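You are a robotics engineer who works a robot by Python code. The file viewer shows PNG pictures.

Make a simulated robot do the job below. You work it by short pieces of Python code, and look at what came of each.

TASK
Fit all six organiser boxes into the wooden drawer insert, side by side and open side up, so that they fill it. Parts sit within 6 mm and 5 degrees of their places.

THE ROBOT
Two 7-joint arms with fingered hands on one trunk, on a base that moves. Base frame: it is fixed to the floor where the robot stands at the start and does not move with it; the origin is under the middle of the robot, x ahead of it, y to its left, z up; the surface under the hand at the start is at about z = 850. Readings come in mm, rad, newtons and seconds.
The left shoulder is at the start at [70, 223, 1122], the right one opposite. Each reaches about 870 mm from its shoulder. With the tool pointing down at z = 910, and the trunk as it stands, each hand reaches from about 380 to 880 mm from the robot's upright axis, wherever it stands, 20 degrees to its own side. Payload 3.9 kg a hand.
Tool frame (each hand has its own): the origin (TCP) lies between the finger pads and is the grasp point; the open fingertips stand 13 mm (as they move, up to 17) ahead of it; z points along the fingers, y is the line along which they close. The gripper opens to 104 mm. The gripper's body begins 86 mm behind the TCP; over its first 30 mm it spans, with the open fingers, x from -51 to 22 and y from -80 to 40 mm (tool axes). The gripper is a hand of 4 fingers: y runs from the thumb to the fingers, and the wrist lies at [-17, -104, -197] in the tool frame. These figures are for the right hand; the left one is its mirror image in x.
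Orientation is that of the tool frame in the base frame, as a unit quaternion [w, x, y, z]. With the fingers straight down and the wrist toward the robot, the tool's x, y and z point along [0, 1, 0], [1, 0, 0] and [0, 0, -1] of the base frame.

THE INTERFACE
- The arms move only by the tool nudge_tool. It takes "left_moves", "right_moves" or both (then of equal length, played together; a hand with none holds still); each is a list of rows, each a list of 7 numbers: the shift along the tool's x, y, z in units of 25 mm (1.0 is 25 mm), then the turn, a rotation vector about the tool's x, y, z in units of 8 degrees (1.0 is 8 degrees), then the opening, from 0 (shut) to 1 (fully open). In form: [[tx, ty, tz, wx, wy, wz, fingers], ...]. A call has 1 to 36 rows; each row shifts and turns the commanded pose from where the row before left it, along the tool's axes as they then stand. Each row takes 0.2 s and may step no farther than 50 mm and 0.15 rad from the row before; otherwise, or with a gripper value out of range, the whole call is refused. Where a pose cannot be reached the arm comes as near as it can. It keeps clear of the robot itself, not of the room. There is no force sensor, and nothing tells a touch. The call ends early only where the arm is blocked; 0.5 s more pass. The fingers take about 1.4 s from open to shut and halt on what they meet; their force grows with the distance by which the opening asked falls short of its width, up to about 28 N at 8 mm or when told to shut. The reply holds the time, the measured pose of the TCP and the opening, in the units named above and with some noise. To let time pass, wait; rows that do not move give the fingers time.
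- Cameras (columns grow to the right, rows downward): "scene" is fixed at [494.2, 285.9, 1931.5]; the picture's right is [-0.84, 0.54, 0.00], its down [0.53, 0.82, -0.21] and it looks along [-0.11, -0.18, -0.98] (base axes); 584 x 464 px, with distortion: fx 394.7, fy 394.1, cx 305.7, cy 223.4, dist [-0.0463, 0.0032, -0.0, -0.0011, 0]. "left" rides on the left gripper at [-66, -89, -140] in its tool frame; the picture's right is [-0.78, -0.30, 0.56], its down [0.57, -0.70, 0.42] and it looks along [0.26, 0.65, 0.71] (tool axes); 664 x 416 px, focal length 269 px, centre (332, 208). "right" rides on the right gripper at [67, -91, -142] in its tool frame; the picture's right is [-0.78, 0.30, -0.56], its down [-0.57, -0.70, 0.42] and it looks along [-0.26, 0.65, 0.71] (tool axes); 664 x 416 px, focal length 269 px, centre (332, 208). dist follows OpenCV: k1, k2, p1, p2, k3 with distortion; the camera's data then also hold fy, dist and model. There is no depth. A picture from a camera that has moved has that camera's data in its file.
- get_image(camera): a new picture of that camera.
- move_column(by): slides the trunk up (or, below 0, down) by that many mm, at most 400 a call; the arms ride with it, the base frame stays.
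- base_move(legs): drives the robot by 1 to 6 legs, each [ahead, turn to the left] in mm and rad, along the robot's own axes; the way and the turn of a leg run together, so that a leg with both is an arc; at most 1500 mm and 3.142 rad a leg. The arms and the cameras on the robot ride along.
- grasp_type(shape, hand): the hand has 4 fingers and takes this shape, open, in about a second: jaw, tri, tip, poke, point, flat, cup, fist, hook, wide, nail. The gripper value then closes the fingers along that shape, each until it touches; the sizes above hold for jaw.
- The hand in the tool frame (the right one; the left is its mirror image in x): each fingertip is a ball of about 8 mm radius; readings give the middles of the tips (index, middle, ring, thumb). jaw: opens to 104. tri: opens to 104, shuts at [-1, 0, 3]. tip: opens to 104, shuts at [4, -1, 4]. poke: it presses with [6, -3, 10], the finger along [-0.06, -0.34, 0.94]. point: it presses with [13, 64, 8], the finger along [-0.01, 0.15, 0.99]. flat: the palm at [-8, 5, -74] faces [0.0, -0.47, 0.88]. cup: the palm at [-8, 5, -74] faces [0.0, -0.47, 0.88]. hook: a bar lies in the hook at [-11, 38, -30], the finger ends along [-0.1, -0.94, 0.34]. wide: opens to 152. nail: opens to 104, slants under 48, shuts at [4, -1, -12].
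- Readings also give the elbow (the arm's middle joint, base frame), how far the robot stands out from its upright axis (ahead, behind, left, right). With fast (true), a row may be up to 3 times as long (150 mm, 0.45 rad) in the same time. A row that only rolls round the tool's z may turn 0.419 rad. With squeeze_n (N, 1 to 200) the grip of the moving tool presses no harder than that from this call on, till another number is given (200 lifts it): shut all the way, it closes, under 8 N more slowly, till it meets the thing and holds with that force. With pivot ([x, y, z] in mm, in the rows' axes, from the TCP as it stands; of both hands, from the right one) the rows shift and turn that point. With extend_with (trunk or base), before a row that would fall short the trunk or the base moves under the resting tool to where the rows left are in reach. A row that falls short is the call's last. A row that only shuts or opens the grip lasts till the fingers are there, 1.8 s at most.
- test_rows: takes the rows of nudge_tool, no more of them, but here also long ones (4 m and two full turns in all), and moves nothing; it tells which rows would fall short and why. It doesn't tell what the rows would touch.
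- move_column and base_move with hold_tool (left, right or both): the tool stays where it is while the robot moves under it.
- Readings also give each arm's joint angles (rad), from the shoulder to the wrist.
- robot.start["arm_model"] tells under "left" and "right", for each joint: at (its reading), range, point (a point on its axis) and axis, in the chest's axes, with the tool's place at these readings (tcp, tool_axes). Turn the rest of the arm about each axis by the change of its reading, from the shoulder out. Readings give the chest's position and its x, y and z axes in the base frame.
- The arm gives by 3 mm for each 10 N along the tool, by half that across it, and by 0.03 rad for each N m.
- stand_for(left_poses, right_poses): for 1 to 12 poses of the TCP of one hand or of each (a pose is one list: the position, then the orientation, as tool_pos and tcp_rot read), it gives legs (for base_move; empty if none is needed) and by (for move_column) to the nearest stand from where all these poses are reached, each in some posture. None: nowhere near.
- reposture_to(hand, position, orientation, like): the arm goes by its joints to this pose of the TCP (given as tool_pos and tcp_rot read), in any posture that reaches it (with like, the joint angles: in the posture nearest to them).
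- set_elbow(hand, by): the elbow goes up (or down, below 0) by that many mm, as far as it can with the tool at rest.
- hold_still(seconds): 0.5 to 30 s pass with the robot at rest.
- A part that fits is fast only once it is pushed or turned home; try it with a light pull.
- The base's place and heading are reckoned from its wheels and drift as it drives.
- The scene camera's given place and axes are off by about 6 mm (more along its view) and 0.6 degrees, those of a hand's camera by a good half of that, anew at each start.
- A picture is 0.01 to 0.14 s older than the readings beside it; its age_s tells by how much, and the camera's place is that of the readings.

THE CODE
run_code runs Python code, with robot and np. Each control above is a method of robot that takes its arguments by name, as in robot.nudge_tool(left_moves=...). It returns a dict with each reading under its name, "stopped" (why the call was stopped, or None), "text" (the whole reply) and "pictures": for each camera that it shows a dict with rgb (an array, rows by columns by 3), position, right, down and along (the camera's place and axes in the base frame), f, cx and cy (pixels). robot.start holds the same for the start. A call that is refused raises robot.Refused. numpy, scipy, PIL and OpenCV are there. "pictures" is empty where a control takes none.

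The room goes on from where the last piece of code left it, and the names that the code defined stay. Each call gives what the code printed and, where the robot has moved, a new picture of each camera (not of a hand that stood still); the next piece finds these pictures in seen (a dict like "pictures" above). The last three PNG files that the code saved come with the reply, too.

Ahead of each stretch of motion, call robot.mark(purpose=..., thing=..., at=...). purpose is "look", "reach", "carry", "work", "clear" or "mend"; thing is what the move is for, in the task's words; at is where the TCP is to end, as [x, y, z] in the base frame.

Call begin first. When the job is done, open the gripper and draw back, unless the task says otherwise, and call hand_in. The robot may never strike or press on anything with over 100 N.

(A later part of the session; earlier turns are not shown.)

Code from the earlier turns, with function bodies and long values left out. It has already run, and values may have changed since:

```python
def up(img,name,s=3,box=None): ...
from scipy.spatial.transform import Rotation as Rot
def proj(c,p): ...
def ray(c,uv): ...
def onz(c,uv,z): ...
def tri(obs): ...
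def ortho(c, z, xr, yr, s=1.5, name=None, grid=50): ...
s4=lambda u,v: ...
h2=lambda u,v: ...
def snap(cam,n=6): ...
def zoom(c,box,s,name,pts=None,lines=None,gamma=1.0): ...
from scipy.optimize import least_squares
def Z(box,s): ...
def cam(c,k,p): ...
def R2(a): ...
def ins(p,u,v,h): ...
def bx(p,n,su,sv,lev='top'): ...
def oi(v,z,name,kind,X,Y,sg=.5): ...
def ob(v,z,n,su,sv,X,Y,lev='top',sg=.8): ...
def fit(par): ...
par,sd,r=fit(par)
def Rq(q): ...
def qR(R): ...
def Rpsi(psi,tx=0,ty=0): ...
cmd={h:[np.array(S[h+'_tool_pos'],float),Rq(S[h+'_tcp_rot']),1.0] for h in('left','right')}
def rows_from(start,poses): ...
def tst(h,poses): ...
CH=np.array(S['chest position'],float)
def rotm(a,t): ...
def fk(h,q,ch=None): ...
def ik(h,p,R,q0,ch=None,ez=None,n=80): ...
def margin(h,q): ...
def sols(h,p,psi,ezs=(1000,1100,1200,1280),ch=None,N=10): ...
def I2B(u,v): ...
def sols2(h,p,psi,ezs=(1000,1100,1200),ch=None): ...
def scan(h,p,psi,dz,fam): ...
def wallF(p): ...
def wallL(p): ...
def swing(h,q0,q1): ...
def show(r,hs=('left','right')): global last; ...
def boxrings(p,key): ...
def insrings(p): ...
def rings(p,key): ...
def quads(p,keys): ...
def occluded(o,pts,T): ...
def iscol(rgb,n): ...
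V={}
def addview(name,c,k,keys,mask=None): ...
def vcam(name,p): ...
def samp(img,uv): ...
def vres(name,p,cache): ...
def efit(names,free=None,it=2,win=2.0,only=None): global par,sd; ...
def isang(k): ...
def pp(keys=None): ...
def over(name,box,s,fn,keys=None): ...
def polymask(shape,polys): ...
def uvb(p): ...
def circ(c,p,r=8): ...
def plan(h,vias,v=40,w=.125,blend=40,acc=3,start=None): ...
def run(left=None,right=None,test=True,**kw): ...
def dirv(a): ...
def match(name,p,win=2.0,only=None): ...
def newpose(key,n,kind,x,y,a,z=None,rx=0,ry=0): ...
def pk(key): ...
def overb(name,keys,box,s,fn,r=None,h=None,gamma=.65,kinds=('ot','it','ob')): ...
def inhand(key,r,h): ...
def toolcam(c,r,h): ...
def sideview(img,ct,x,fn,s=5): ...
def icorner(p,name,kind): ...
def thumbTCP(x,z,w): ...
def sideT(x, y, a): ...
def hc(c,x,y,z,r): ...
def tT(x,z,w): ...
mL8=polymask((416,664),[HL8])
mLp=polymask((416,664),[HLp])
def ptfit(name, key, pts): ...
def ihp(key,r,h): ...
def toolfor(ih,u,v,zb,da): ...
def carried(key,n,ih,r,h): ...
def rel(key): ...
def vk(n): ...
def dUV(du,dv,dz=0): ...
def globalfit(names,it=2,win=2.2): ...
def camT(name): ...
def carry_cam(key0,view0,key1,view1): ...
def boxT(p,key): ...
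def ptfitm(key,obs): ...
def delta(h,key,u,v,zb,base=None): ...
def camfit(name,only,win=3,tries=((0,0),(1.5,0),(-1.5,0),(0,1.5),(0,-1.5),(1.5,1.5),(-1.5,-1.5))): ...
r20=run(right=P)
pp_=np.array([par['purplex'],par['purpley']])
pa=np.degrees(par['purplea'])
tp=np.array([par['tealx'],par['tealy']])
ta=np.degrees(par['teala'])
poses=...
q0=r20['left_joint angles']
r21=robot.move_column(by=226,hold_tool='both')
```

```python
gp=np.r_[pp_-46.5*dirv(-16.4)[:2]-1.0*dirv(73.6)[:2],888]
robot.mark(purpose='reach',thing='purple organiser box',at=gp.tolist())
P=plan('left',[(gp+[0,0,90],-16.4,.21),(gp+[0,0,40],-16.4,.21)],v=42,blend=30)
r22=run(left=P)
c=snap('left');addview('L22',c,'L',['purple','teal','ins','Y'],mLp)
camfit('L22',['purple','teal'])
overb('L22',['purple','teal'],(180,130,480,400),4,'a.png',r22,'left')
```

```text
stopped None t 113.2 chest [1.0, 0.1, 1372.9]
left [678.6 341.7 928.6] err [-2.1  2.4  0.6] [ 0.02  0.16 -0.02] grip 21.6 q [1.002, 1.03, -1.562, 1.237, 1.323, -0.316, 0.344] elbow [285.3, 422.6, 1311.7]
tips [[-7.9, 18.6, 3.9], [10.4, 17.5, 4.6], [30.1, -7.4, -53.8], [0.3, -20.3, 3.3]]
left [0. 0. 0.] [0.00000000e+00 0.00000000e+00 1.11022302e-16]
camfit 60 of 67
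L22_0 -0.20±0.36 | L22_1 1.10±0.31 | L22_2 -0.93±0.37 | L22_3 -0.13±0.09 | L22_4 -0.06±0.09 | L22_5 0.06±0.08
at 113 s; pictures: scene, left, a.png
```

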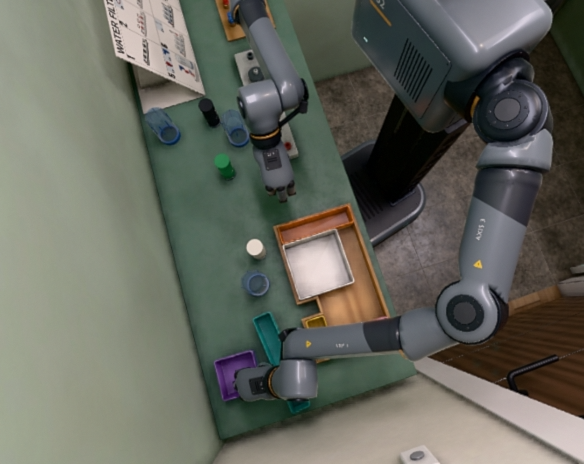

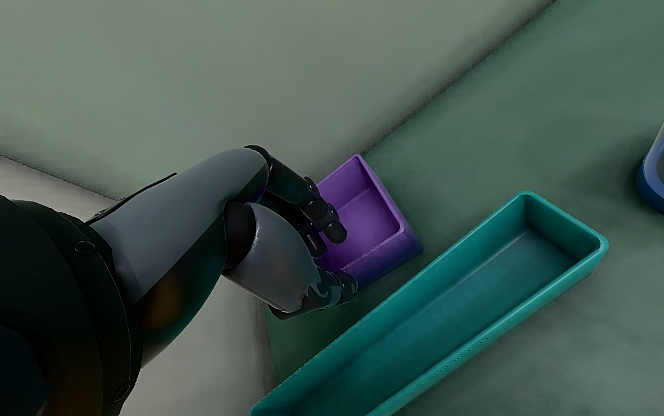

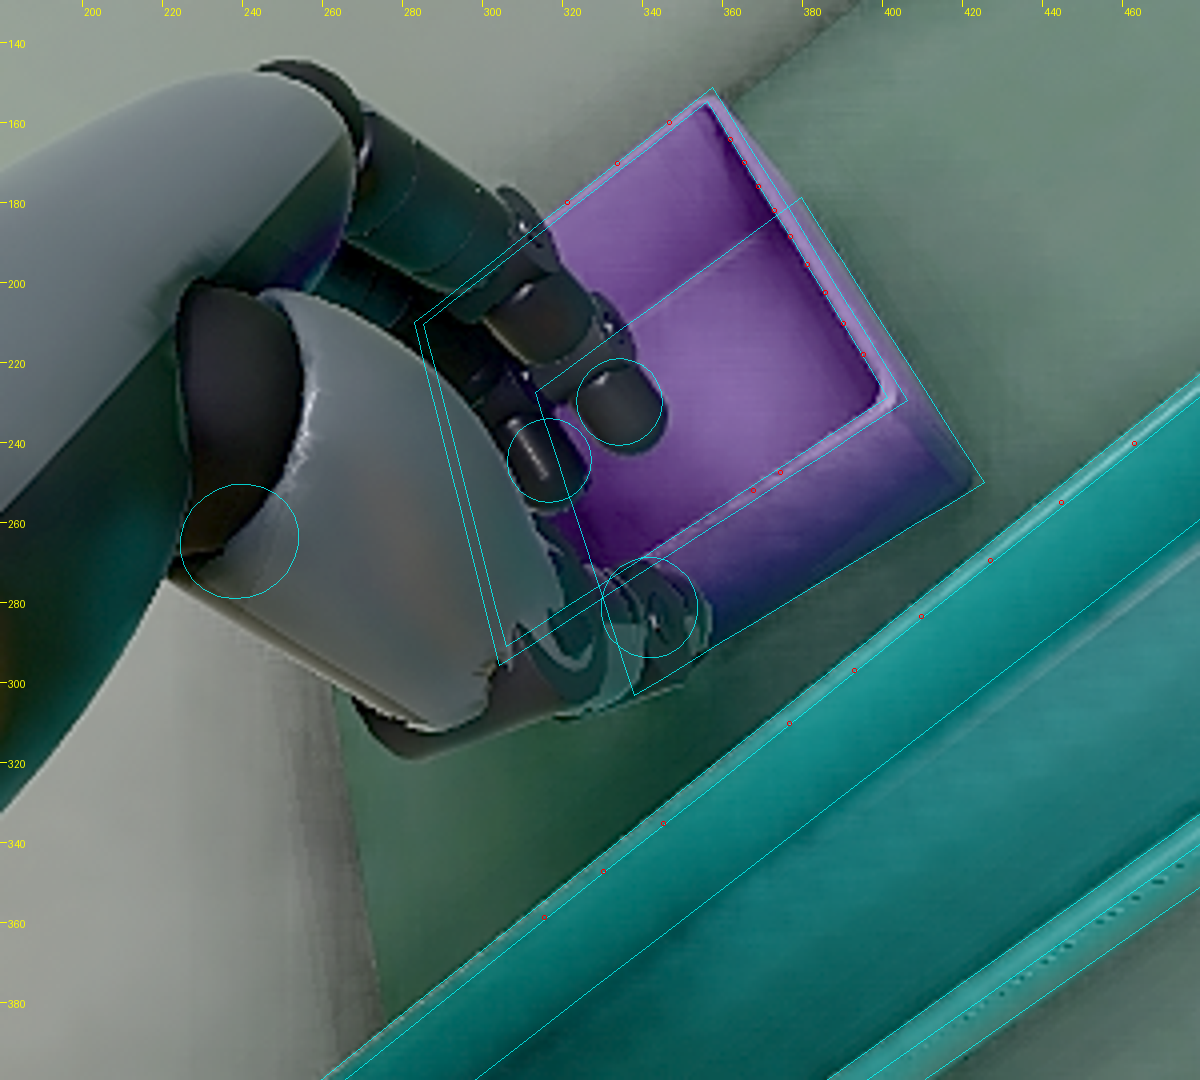

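```python
def tcp_model(view,r,h):
    # tool pose implied by the fitted camera
    c1=vcam(view,par);sv={k:par[k] for k in vk(view)}
    p=dict(par);p.update({k:0. for k in sv});c0=vcam(view,p)
    A0=np.c_[c0['right'],c0['down'],c0['along']];A1=np.c_[c1['right'],c1['down'],c1['along']]
    D=A1@A0.T
    return c1['position']+D@(np.array(r[h+'_tool_pos'])-c0['position']),Rot.from_matrix(D)*Rq(r[h+'_tcp_rot'])
pt,Rt=tcp_model('L22',r22,'left');print(pt,pt-cmd['left'][0])
for key in('purple','teal'):
    rr=boxrings(par,key);print(key,Rt.inv().apply(rr['ot']-pt).round(1))
```

```text
[677.33771457 343.04067076 928.92918762] [-3.38881378  3.75065339  0.92918762]
purple [[ 47.7 100.4  28.1]
 [ 47.8   1.5  28.6]
 [-51.2   1.4  28.4]
 [-51.2 100.4  28. ]]
teal [[ 124.7  -54.1   28.9]
 [ 117.7 -102.4   29.1]
 [-129.   -66.3   28.6]
 [-122.   -18.    28.4]]
at 113 s; pictures: none, as the robot has not moved
```

```python
p0,R0,g0=cmd['left']
sh=R0.apply([-2.5,3.8,0]);g=p0+sh;g[2]=887.5
robot.mark(purpose='reach',thing='purple organiser box',at=g.tolist())
P=plan('left',[(np.r_[g[:2],912],R0,g0),(g,R0,g0)],v=20,blend=6,acc=2)+[(g,R0,0)]
r23=run(left=P,squeeze_n=22)
c=snap('left');addview('L23',c,'L',['purple','teal','ins','Y'],mL8)
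camfit('L23',['teal'])
overb('L23',['purple','teal'],(180,100,480,370),4,'a.png',r23,'left')
```

```text
stopped None t 115.7 chest [0.9, 0.0, 1372.9]
left [682.2 339.8 888.4] err [-1.5  4.   0.9] [ 0.02  0.16 -0.02] grip 0.3 q [0.962, 0.906, -1.555, 1.073, 1.414, -0.278, 0.225] elbow [293.8, 399.7, 1284.3]
tips [[-6.4, 6.6, 3.6], [11.3, 7.5, 3.9], [29.7, -7.0, -54.9], [0.2, -7.4, 3.7]]
left [0.00000000e+00 0.00000000e+00 2.27373675e-13] [0. 0. 0.]
camfit 39 of 44
L23_0 0.31±0.43 | L23_1 1.09±0.40 | L23_2 -0.21±0.48 | L23_3 -0.06±0.11 | L23_4 0.01±0.11 | L23_5 0.10±0.11
at 116 s; pictures: scene, left, a.png
```

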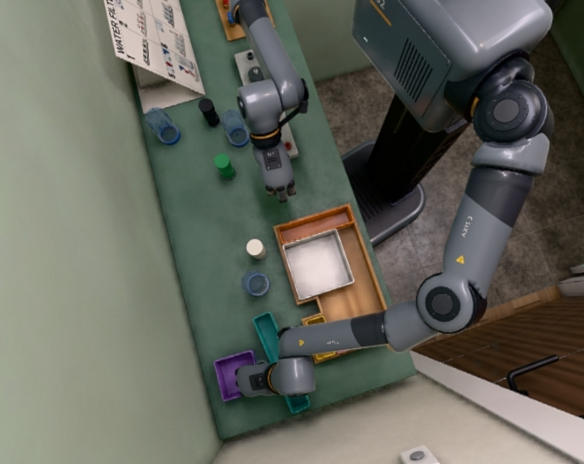

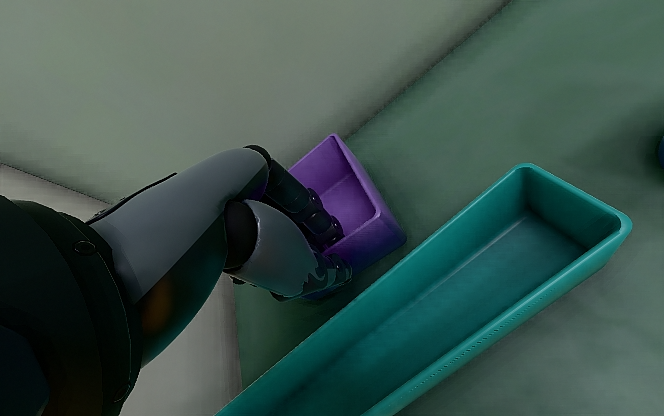

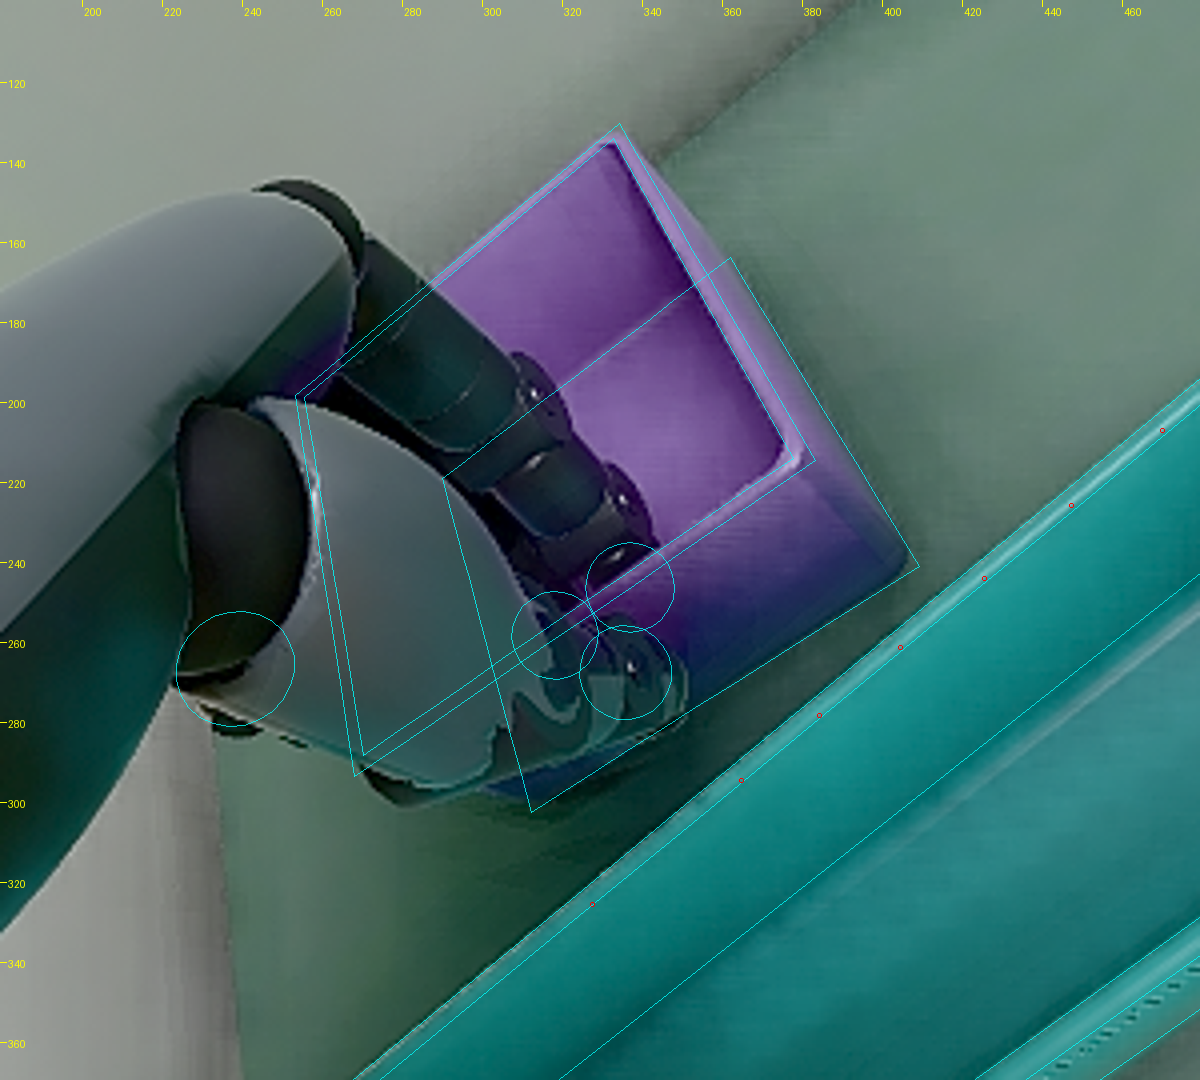

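```python
ih0=inhand('purple',r23,'left')
p0,R0,_=cmd['left']
robot.mark(purpose='carry',thing='purple organiser box',at=np.r_[I2B(-47,74.5),894].tolist())
P=plan('left',[(p0+[0,0,45],R0,0),(p0+[-12,2,80],R0,0)],v=24,blend=15,acc=3)
r24=run(left=P)
c=snap('left');addview('L24',c,'L',['teal','ins','Y'],mL8)
camfit('L24',['teal'])
carry_cam('purple','L23','p1','L24')
overb('L24',['p1','teal'],(230,100,480,350),5,'a.png',r24,'left')
```

```text
stopped None t 117.3 chest [0.3, -0.2, 1371.0]
left [669.8 340.4 966.3] err [-1.9  2.6 -1.2] [ 0.02  0.16 -0.02] grip 0.3 q [1.044, 1.145, -1.557, 1.398, 1.25, -0.367, 0.443] elbow [271.2, 440.4, 1335.4]
tips [[-6.3, 7.4, 3.7], [10.6, 6.4, 2.8], [30.7, -5.0, -65.4], [0.2, -6.1, 2.0]]
left [1.13686838e-13 0.00000000e+00 2.27373675e-13] [0. 0. 0.]
camfit 40 of 43
L24_0 -0.51±0.41 | L24_1 0.36±0.35 | L24_2 -0.05±0.42 | L24_3 -0.08±0.08 | L24_4 -0.10±0.09 | L24_5 0.08±0.09
at 117 s; pictures: scene, left, a.png
```

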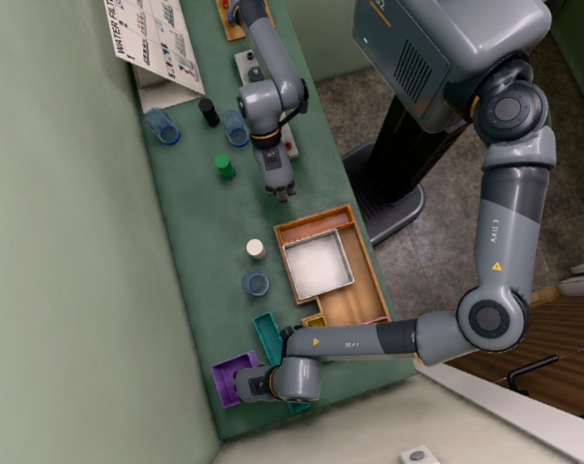

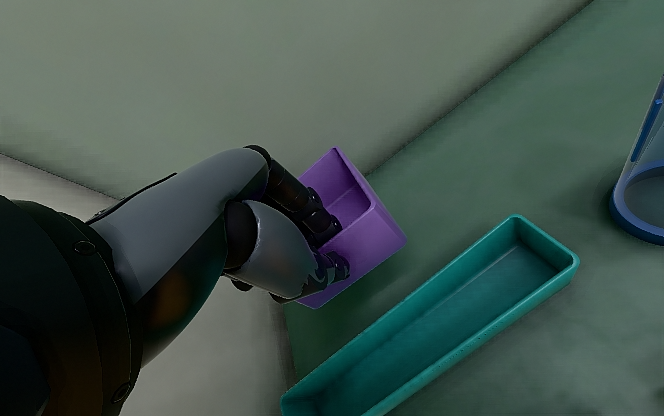

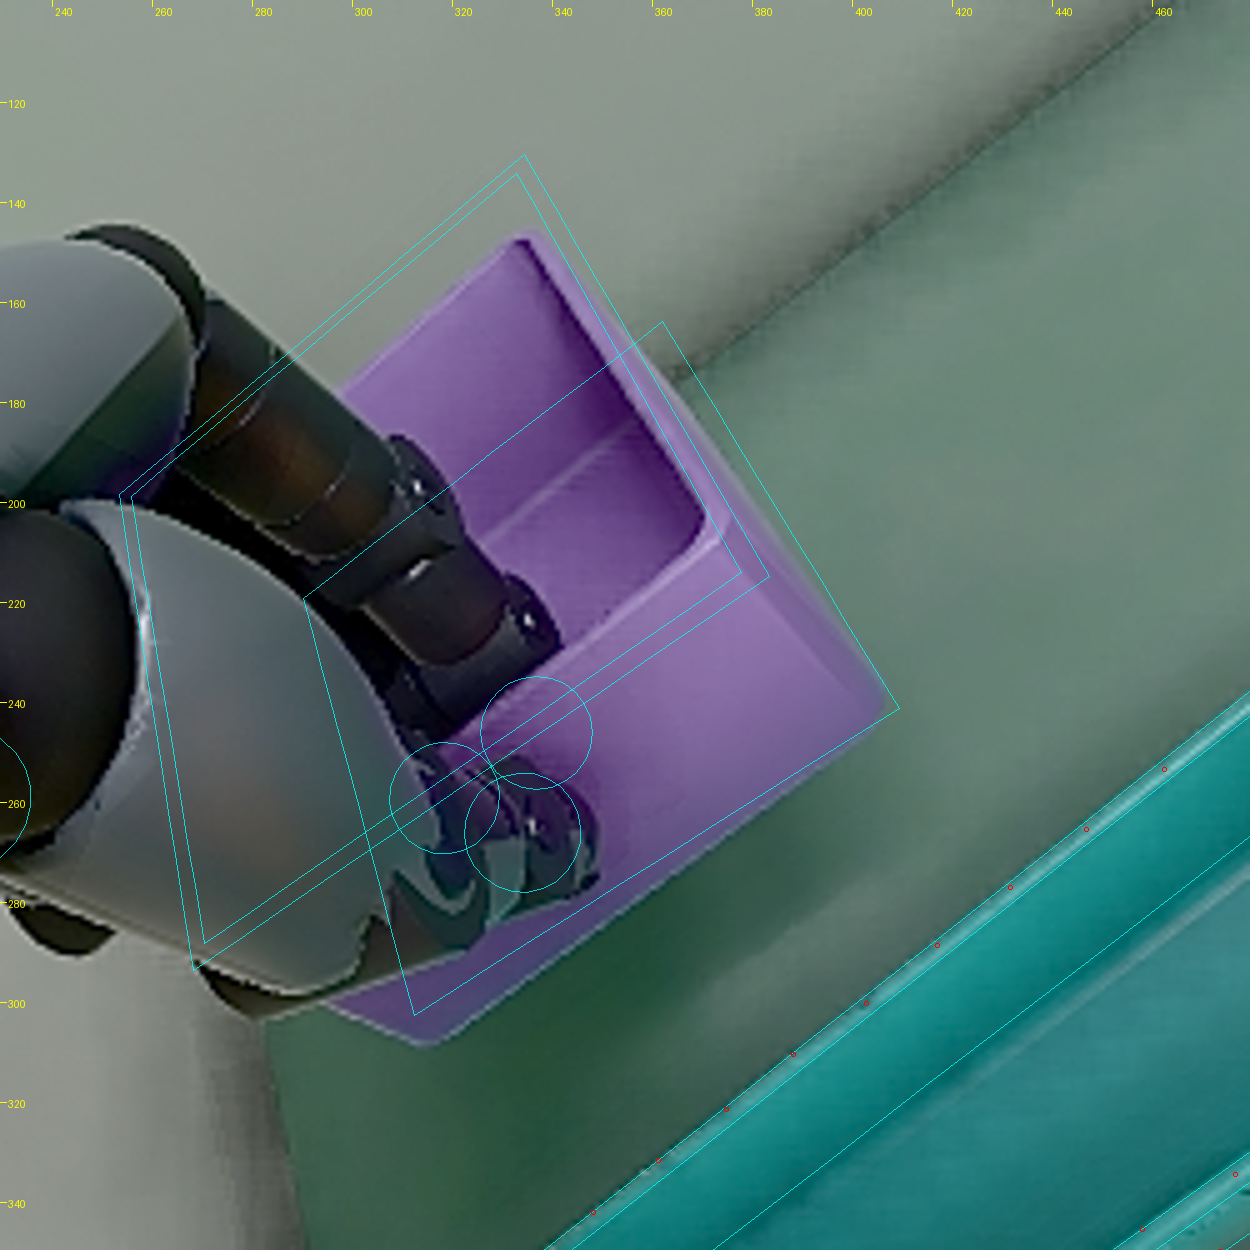

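```python
ptfitm('p1',[('L24',[((3,0),'ot',(310,167.5)),((3,0),'ot',(330,149.6)),((2,3),'it',(342,157)),((2,3),'it',(368,195.5)),((1,2),'it',(350,223)),((1,2),'it',(364,212)),((1,2),'ob',(330,300)),((1,2),'ob',(400,251)),((2,3),'ob',(382,198)),((2,3),'ob',(404,231))])])
ihp('p1',r24,'left')
V['L24']['keys'].append('p1')
cs=snap('scene');addview('S24',cs,'S',['p1'])
efit(['L24'],pk('p1'),only=['p1'],win=2);ih=ihp('p1',r24,'left');rel('p1')
overb('L24',['p1'],(230,100,480,350),5,'a.png',r24,'left')
overb('S24',['p1','teal'],(190,300,330,430),8,'b.png')
```

```text
ptfit [-0.1 -0.  -1.1  0.4 -0.1 -0.  -0.6  0.6  0.7 -0.1]
p1 in hand [ 2.1 38.9 44. ] up [ 0.013  0.184 -0.983] tilt about x 10.6 about y 0.7 yaw -3.9
scene [0.00000000e+00 5.68434189e-14 0.00000000e+00] [0.00000000e+00 0.00000000e+00 1.11022302e-16]
n {'L24': 13} med [0.29]
p1 in hand [ 5.5 36.1 41. ] up [-0.036  0.199 -0.979] tilt about x 11.5 about y -2.0 yaw -4.2
p1 centre uv [277.8 154.3] z 925.2 up(uv) [11.5 -2.3] yaw 3.32
   ob [(322.6, 205.0, 918.1), (228.5, 199.5, 937.2), (233.1, 103.6, 932.2), (327.1, 109.1, 913.2)]
   ot [(333.9, 204.5, 966.6), (237.0, 198.8, 986.3), (241.7, 100.1, 981.2), (338.6, 105.7, 961.6)]
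at 117 s; pictures: a.png, b.png
```

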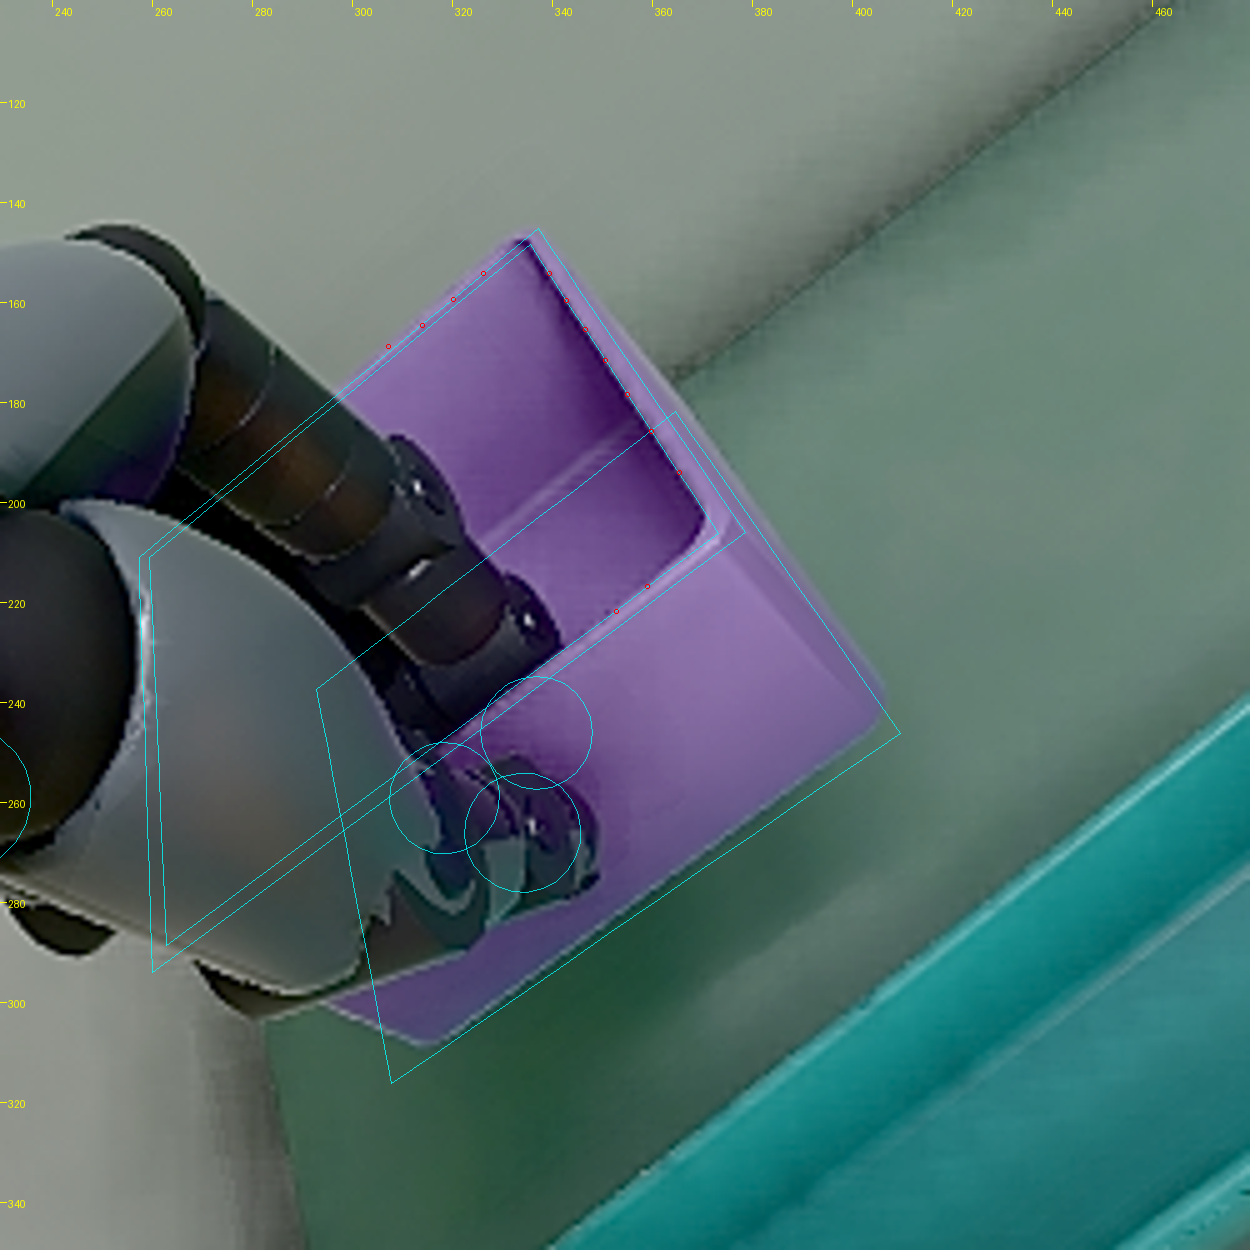

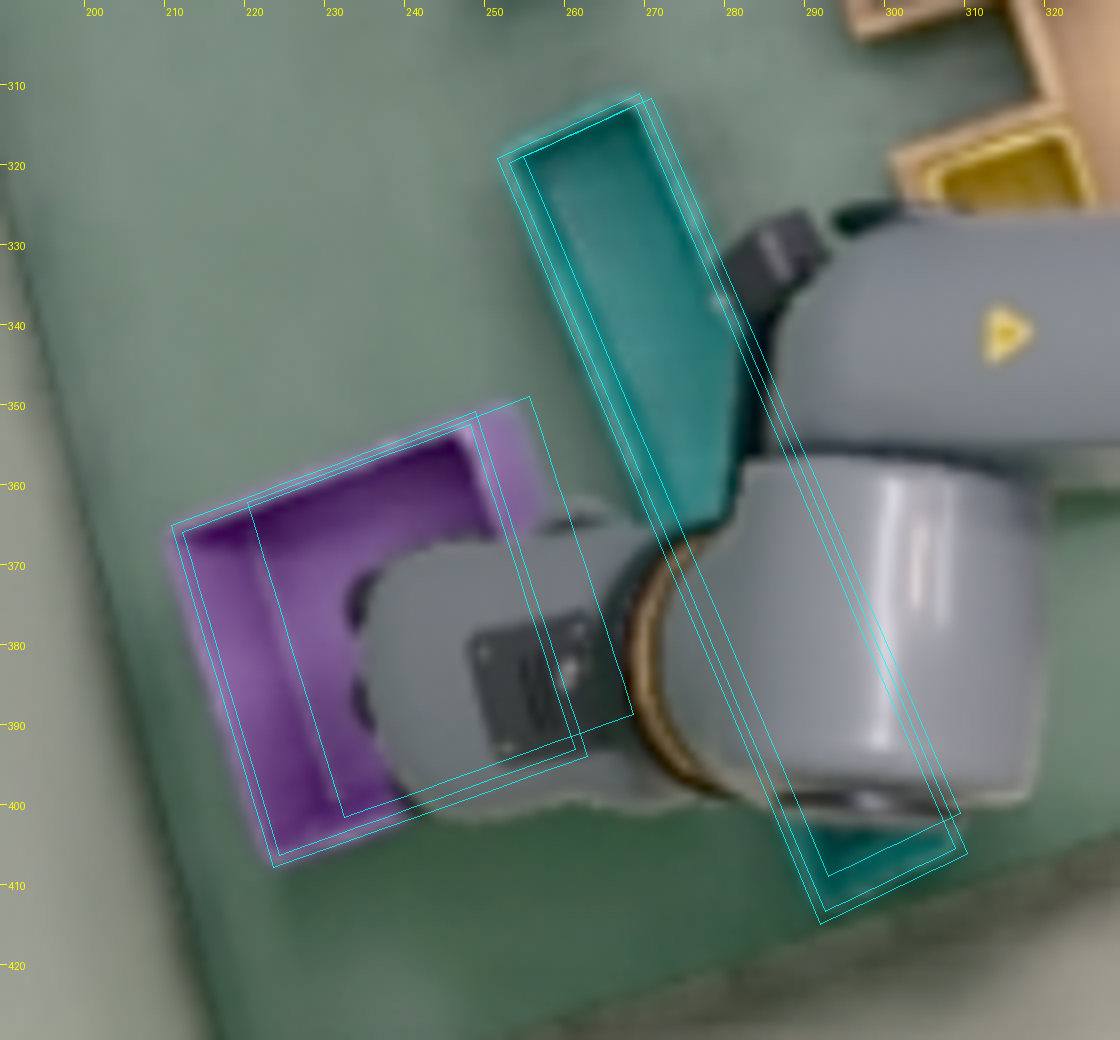

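```python
import cv2
from scipy.spatial import ConvexHull
from scipy.ndimage import map_coordinates,gaussian_filter
def roundring(C,r,n=5):
    out=[]
    for i in range(4):
        a=C[i-1]-C[i];b=C[(i+1)%4]-C[i];a=a/np.linalg.norm(a);b=b/np.linalg.norm(b);c=C[i]+r*(a+b)
        out+=[c-r*(b*np.cos(t)+a*np.sin(t)) for t in np.linspace(0,np.pi/2,n)]
    return np.array(out)
def hullres(c,rr,pts,r):
    X=proj(c,np.r_[roundring(rr['ot'],r),roundring(rr['ob'],max(r-1.4,.5))]);E=ConvexHull(X).equations
    return (pts@E[:,:2].T+E[:,2]).max(1)
def seg(view,a,b,n,fn,win=2.5,sign=0):
    img=fn(V[view]['img']);img=gaussian_filter(img,.6);a=np.array(a,float);b=np.array(b,float);t=(b-a)/np.linalg.norm(b-a);nr=np.array([-t[1],t[0]]);s=np.arange(-win,win+.01,.1);out=[]
    for p in a+np.linspace(0,1,n)[:,None]*(b-a):
        pr=0
        for o in(-1,0,1):
            Q=p+o*t+s[:,None]*nr;pr=pr+map_coordinates(img,[Q[:,1],Q[:,0]],order=3)
        g=np.gradient(pr);g=np.abs(g) if sign==0 else g*sign;k=np.argmax(g)
        if 1<k<len(s)-2: out.append(p+s[k]*nr)
    return np.array(out)
fP=lambda I:(I[...,0]+I[...,2])/2-I[...,1]
fL=lambda I:I.mean(2)
def silfit(key,sil,lines,r=4.,wts={},extra=None):
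    ks=pk(key);cs={n:vcam(n,par) for n in set([s[0] for s in sil]+[l[0] for l in lines])}
    def res(x):
        p=dict(par);p.update(zip(ks,x));rr=boxrings(p,key);o=[]
        for n,pts in sil: o+=list(hullres(cs[n],rr,pts,r)*wts.get(n,1))
        for n,i,kd,pts in lines:
            a,b=proj(cs[n],[rr[kd][i[0]],rr[kd][i[1]]]);t=(b-a)/np.linalg.norm(b-a);o+=list((t[0]*(pts[:,1]-a[1])-t[1]*(pts[:,0]-a[0]))*wts.get(n,1))
        if extra: o+=list(extra(p))
        return np.r_[o,[(p[k]-par[k])/(1 if isang(k) else 80) for k in ks]]
    s=least_squares(res,[par[k] for k in ks],x_scale=[.003 if isang(k) else 1 for k in ks],loss='soft_l1',f_scale=.5);par.update(zip(ks,s.x))
    sd=np.sqrt(np.diag(np.linalg.pinv(s.jac.T@s.jac)))*.5
    print('silfit',s.fun[:-len(ks)].round(1),'sd',[round(np.degrees(v) if isang(k) else v,2) for k,v in zip(ks,sd)])
def showpts(view,key,sil,lines,box,s,fn,r=4.):
    c=vcam(view,par);rr=boxrings(par,key);Ls=[]
    for k,q in(('ot',r),('it',max(r-2.7,.5)),('ob',r-1.4)):
        X=roundring(rr[k],q);Ls.append(proj(c,np.r_[X,X[:1]]))
    pts=[p for n,P_ in sil if n==view for p in P_]+[p for n,_,_,P_ in lines if n==view for p in P_]
    zoom(V[view]['c'],box,s,fn,pts,Ls,gamma=.65)
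# calibrate on the box standing on the table
for vw,segs in (('L23',[((292,167),(328,137)),((362,165),(403,233)),((403,244),(356,274)),((302,297.5),(307,300))]),):
    for a,b in segs:
        pts=seg(vw,a,b,5,fP)
        print([hullres(vcam(vw,par),boxrings(par,'purple'),pts,r).round(1).tolist() for r in (3,6)])
silL=[('L24',np.concatenate([seg('L24',(300,175.5),(329,150.5),6,fP),seg('L24',(368,180),(404,232),6,fP),seg('L24',(321,306),(402,249),8,fP),seg('L24',(299,301),(310,306.5),3,fP)]))]
linL=[('L24',(2,3),'it',seg('L24',(339,152.5),(368,195.5),6,fL)),('L24',(1,2),'it',seg('L24',(346,226),(365,211.5),4,fL))]
silS=[('S24',np.concatenate([seg('S24',(211,368),(222.5,404),6,fP),seg('S24',(214,363.5),(250,350.5),6,fP),seg('S24',(227,406.5),(238,403),3,fP),seg('S24',(255.5,353),(258,361),2,fP)]))]
silfit('p1',silL+silS,linL,r=5);ih=ihp('p1',r24,'left');rel('p1')
showpts('L24','p1',silL,linL,(260,120,440,320),6,'a.png',5)
showpts('S24','p1',silS,[],(195,335,275,420),10,'b.png',5)
```

```text
[[0.3, 0.4, 0.3, 0.3, 0.3], [0.3, 0.4, 0.3, 0.3, 0.3]]
[[-0.5, -0.4, -0.5, 0.2, -0.2], [-0.2, -0.4, -0.5, 0.2, -0.2]]
[[-0.9, -0.5, -0.5, -0.6, -0.3], [-0.9, -0.5, -0.5, -0.6, -0.3]]
[[-1.4, -1.5, -2.0, -2.0, -2.0], [0.2, 0.1, -0.4, -0.4, -0.5]]
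silfit [ 0.   0.  -0.1  0.  -0.  -0.  -0.1 -0.  -0.  -0.4 -0.1  0.  -0.  -0.1
 -0.1  0.1 -0.  -0.  -0.1 -0.1 -0.  -0.1 -0.3 -0.4 -0.4 -0.2 -0.3 -0.3
 -0.3  0.2  0.2  0.3  0.1  0.3 -0.3  0.2  0.3  0.4 -0.1 -0.1  0.1 -0.
  0.1 -0.1  0.1  0.   0.3 -0.   0.1 -0.5] sd [np.float64(0.29), np.float64(0.16), np.float64(0.2), np.float64(0.36), np.float64(0.23), np.float64(0.19)]
p1 in hand [ 4.3 42.1 45.9] up [ 0.002  0.159 -0.987] tilt about x 9.2 about y 0.1 yaw -4.4
p1 centre uv [283.7 152.9] z 920.3 up(uv) [ 9.3 -0.1] yaw 2.99
   ob [(328.6, 203.4, 913.0), (233.9, 198.4, 928.6), (238.8, 102.4, 927.6), (333.5, 107.4, 912.1)]
   ot [(338.0, 204.8, 961.9), (240.5, 199.7, 977.9), (245.5, 100.9, 977.0), (343.0, 106.0, 961.0)]
at 117 s; pictures: a.png, b.png
```

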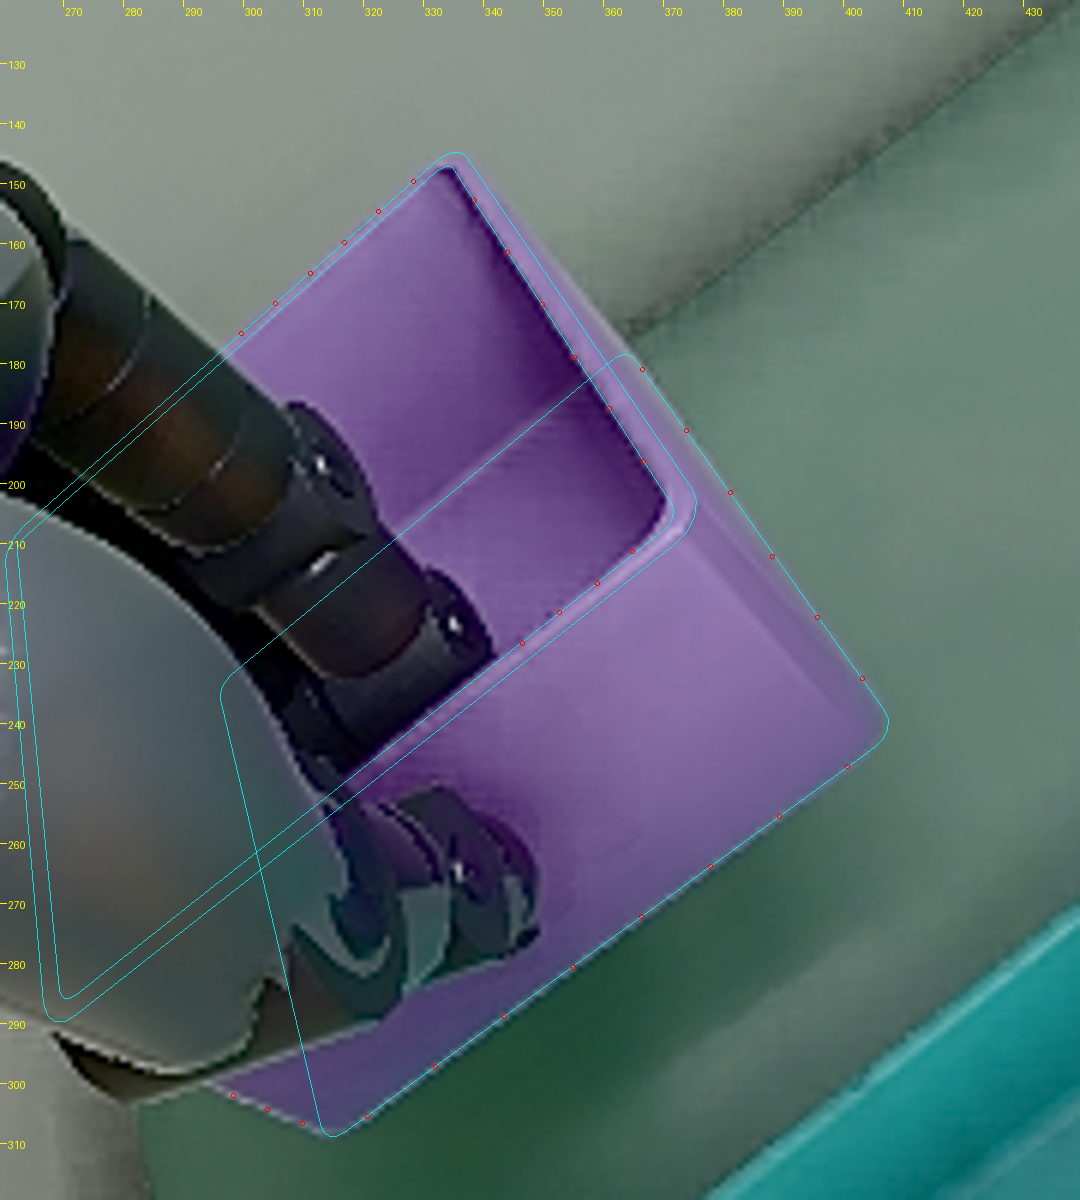

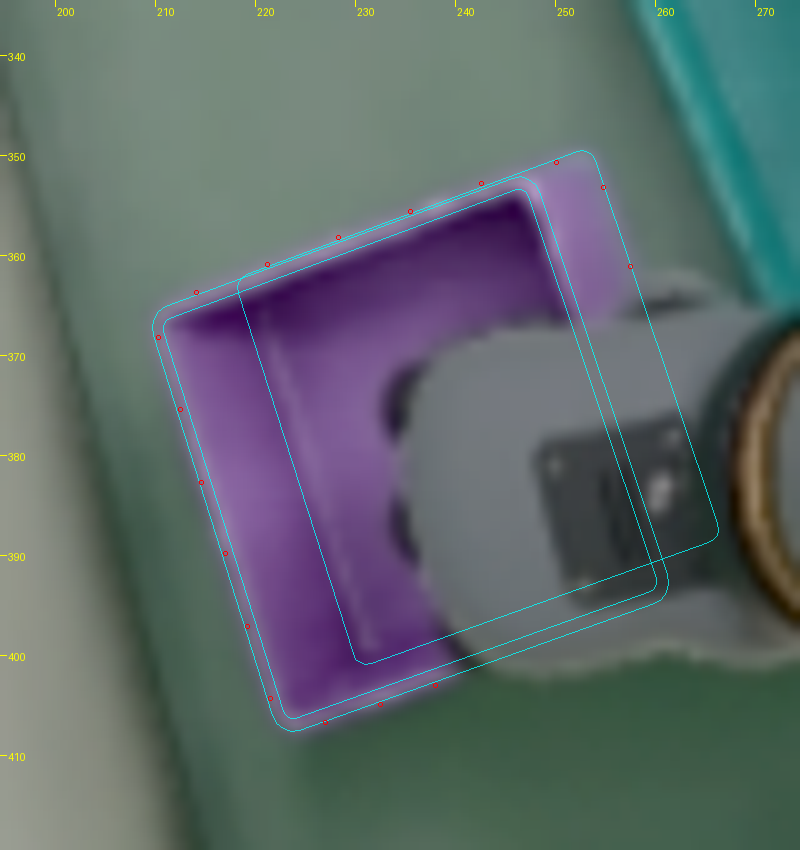

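```python
v1=delta('left','p1',200,128,938);v2=delta('left','p1',20,78,932);v3=delta('left','p1',-4,74.7,916)
robot.mark(purpose='carry',thing='purple organiser box',at=delta('left','p1',0.5,74.7,856.5)[0].tolist())
P=plan('left',[v1,v2,v3],v=32,blend=30,acc=4)
r25=run(left=P)
if r25:
    c=snap('left');addview('L25',c,'L',['ins','Y','W','K','O','teal'],mL8);V['L25']['crowd']=['p2']
    carry_cam('p1','L24','p2','L25')
    camfit('L25',['ins','Y','W','K','O','teal'])
    carry_cam('p1','L24','p2','L25');rel('p2')
    overb('L25',['p2','ins','Y','W','K','O'],(200,100,560,416),3.5,'a.png',r25,'left')
```

```text
stopped None t 120.3 chest [0.1, -0.2, 1371.1]
left [364.7 341.9 956.6] err [-2.4  1.3  0.4] [0.11 0.12 0.24] grip 0.3 q [-0.764, 1.347, -0.227, 2.124, -0.22, -0.152, 1.19] elbow [-27.9, 496.6, 1328.2]
tips [[-6.3, 7.4, 3.7], [10.6, 6.4, 2.8], [30.7, -5.0, -65.4], [0.2, -6.1, 2.0]]
left [0. 0. 0.] [1.11022302e-16 0.00000000e+00 0.00000000e+00]
camfit 128 of 156
L25_0 -0.55±0.29 | L25_1 -0.01±0.25 | L25_2 -1.52±0.18 | L25_3 -0.02±0.05 | L25_4 -0.04±0.06 | L25_5 0.04±0.05
p2 centre uv [-4.9 73.6] z 919.2 up(uv) [ 0. -0.] yaw 0.11
   ob [(43.0, 121.8, 919.2), (-53.1, 121.6, 919.2), (-52.9, 25.5, 919.2), (43.2, 25.7, 919.1)]
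   ot [(44.4, 123.2, 969.0), (-54.5, 123.0, 969.0), (-54.3, 24.0, 969.0), (44.6, 24.2, 968.9)]
Traceback (most recent call last):
  File "code88", line 10, in <module>
    overb('L25',['p2','ins','Y','W','K','O'],(200,100,560,416),3.5,'a.png',r25,'left')
    ~~~~~^^^^^^^^^^^^^^^^^^^^^^^^^^^^^^^^^^^^^^^^^^^^^^^^^^^^^^^^^^^^^^^^^^^^^^^^^^^^^
  File "code20", line 17, in overb
    zoom(V[name]['c'],box,s,fn,[u for g in V[name].get('M',{}).values() for u in g[3]],Ls,gamma=gamma)
    ~~~~^^^^^^^^^^^^^^^^^^^^^^^^^^^^^^^^^^^^^^^^^^^^^^^^^^^^^^^^^^^^^^^^^^^^^^^^^^^^^^^^^^^^^^^^^^^^^^
  File "code3", line 12, in zoom
    im=im.resize((im.width*s,im.height*s),Image.BICUBIC); d=ImageDraw.Draw(im,'RGBA')
TypeError: 'float' object cannot be interpreted as an integer
at 120 s; pictures: scene, left
```

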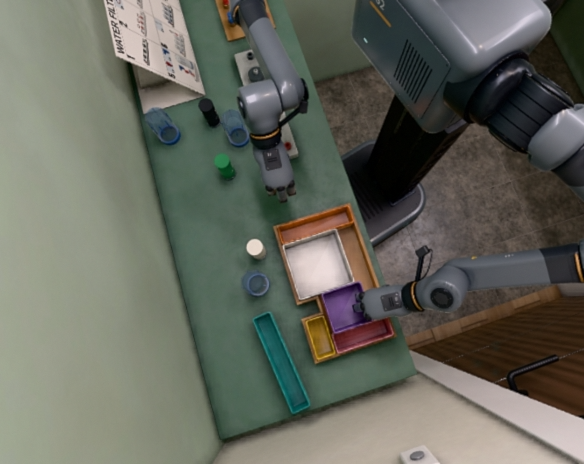

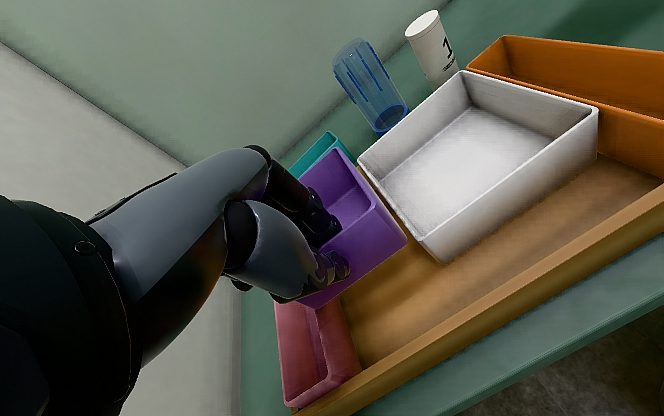

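```python
cs=snap('scene');addview('S25',cs,'S',['ins','Y','W','K','O','teal']);V['S25']['crowd']=['p2']
def purpL(vw):
    sil=[(vw,np.concatenate([seg(vw,(300,175.5),(329,150.5),6,fP),seg(vw,(368,180),(404,232),6,fP),seg(vw,(321,306),(402,249),8,fP),seg(vw,(299,301),(310,306.5),3,fL)]))]
    lin=[(vw,(2,3),'it',seg(vw,(339,152.5),(368,195.5),6,fL)),(vw,(1,2),'it',seg(vw,(346,226),(365,211.5),4,fL))]
    return sil,lin
sL,lL=purpL('L25')
silfit('p2',sL,lL,r=5);ihp('p2',r25,'left');rel('p2')
showpts('L25','p2',sL,lL,(260,120,440,320),5,'a.png',5)
overb('L25',['ins','Y','W','K','O'],(250,20,664,416),3,'b.png',r25,'left')
overb('S25',['p2','ins','Y','W','K','O'],(265,195,405,375),7,'c.png',kinds=('ot',))
```

```text
scene [0.00000000e+00 5.68434189e-14 0.00000000e+00] [0.00000000e+00 0.00000000e+00 1.11022302e-16]
silfit [ 0.2  0.1  0.1  0.  -0.1 -0.2 -0.8  0.3  0.2 -0.1  0.  -0.1  0.   0.1
  0.   0.2  0.3 -0.2 -0.1  0.   0.1  0.   0.  -0.1 -0.2 -0.1 -0.2] sd [np.float64(0.46), np.float64(0.27), np.float64(0.31), np.float64(0.38), np.float64(0.31), np.float64(0.29)]
p2 in hand [ 4.  41.6 45.4] up [ 0.01   0.165 -0.986] tilt about x 9.5 about y 0.6 yaw -4.4
p2 centre uv [-5.  73.3] z 918.4 up(uv) [0.3 0.3] yaw 0.23
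   ob [(42.8, 121.6, 917.8), (-53.3, 121.2, 918.4), (-52.9, 25.0, 919.0), (43.2, 25.4, 918.4)]
   ot [(44.5, 123.3, 967.6), (-54.4, 122.9, 968.2), (-54.0, 23.9, 968.8), (44.9, 24.3, 968.2)]
at 120 s; pictures: a.png, b.png, c.png
```

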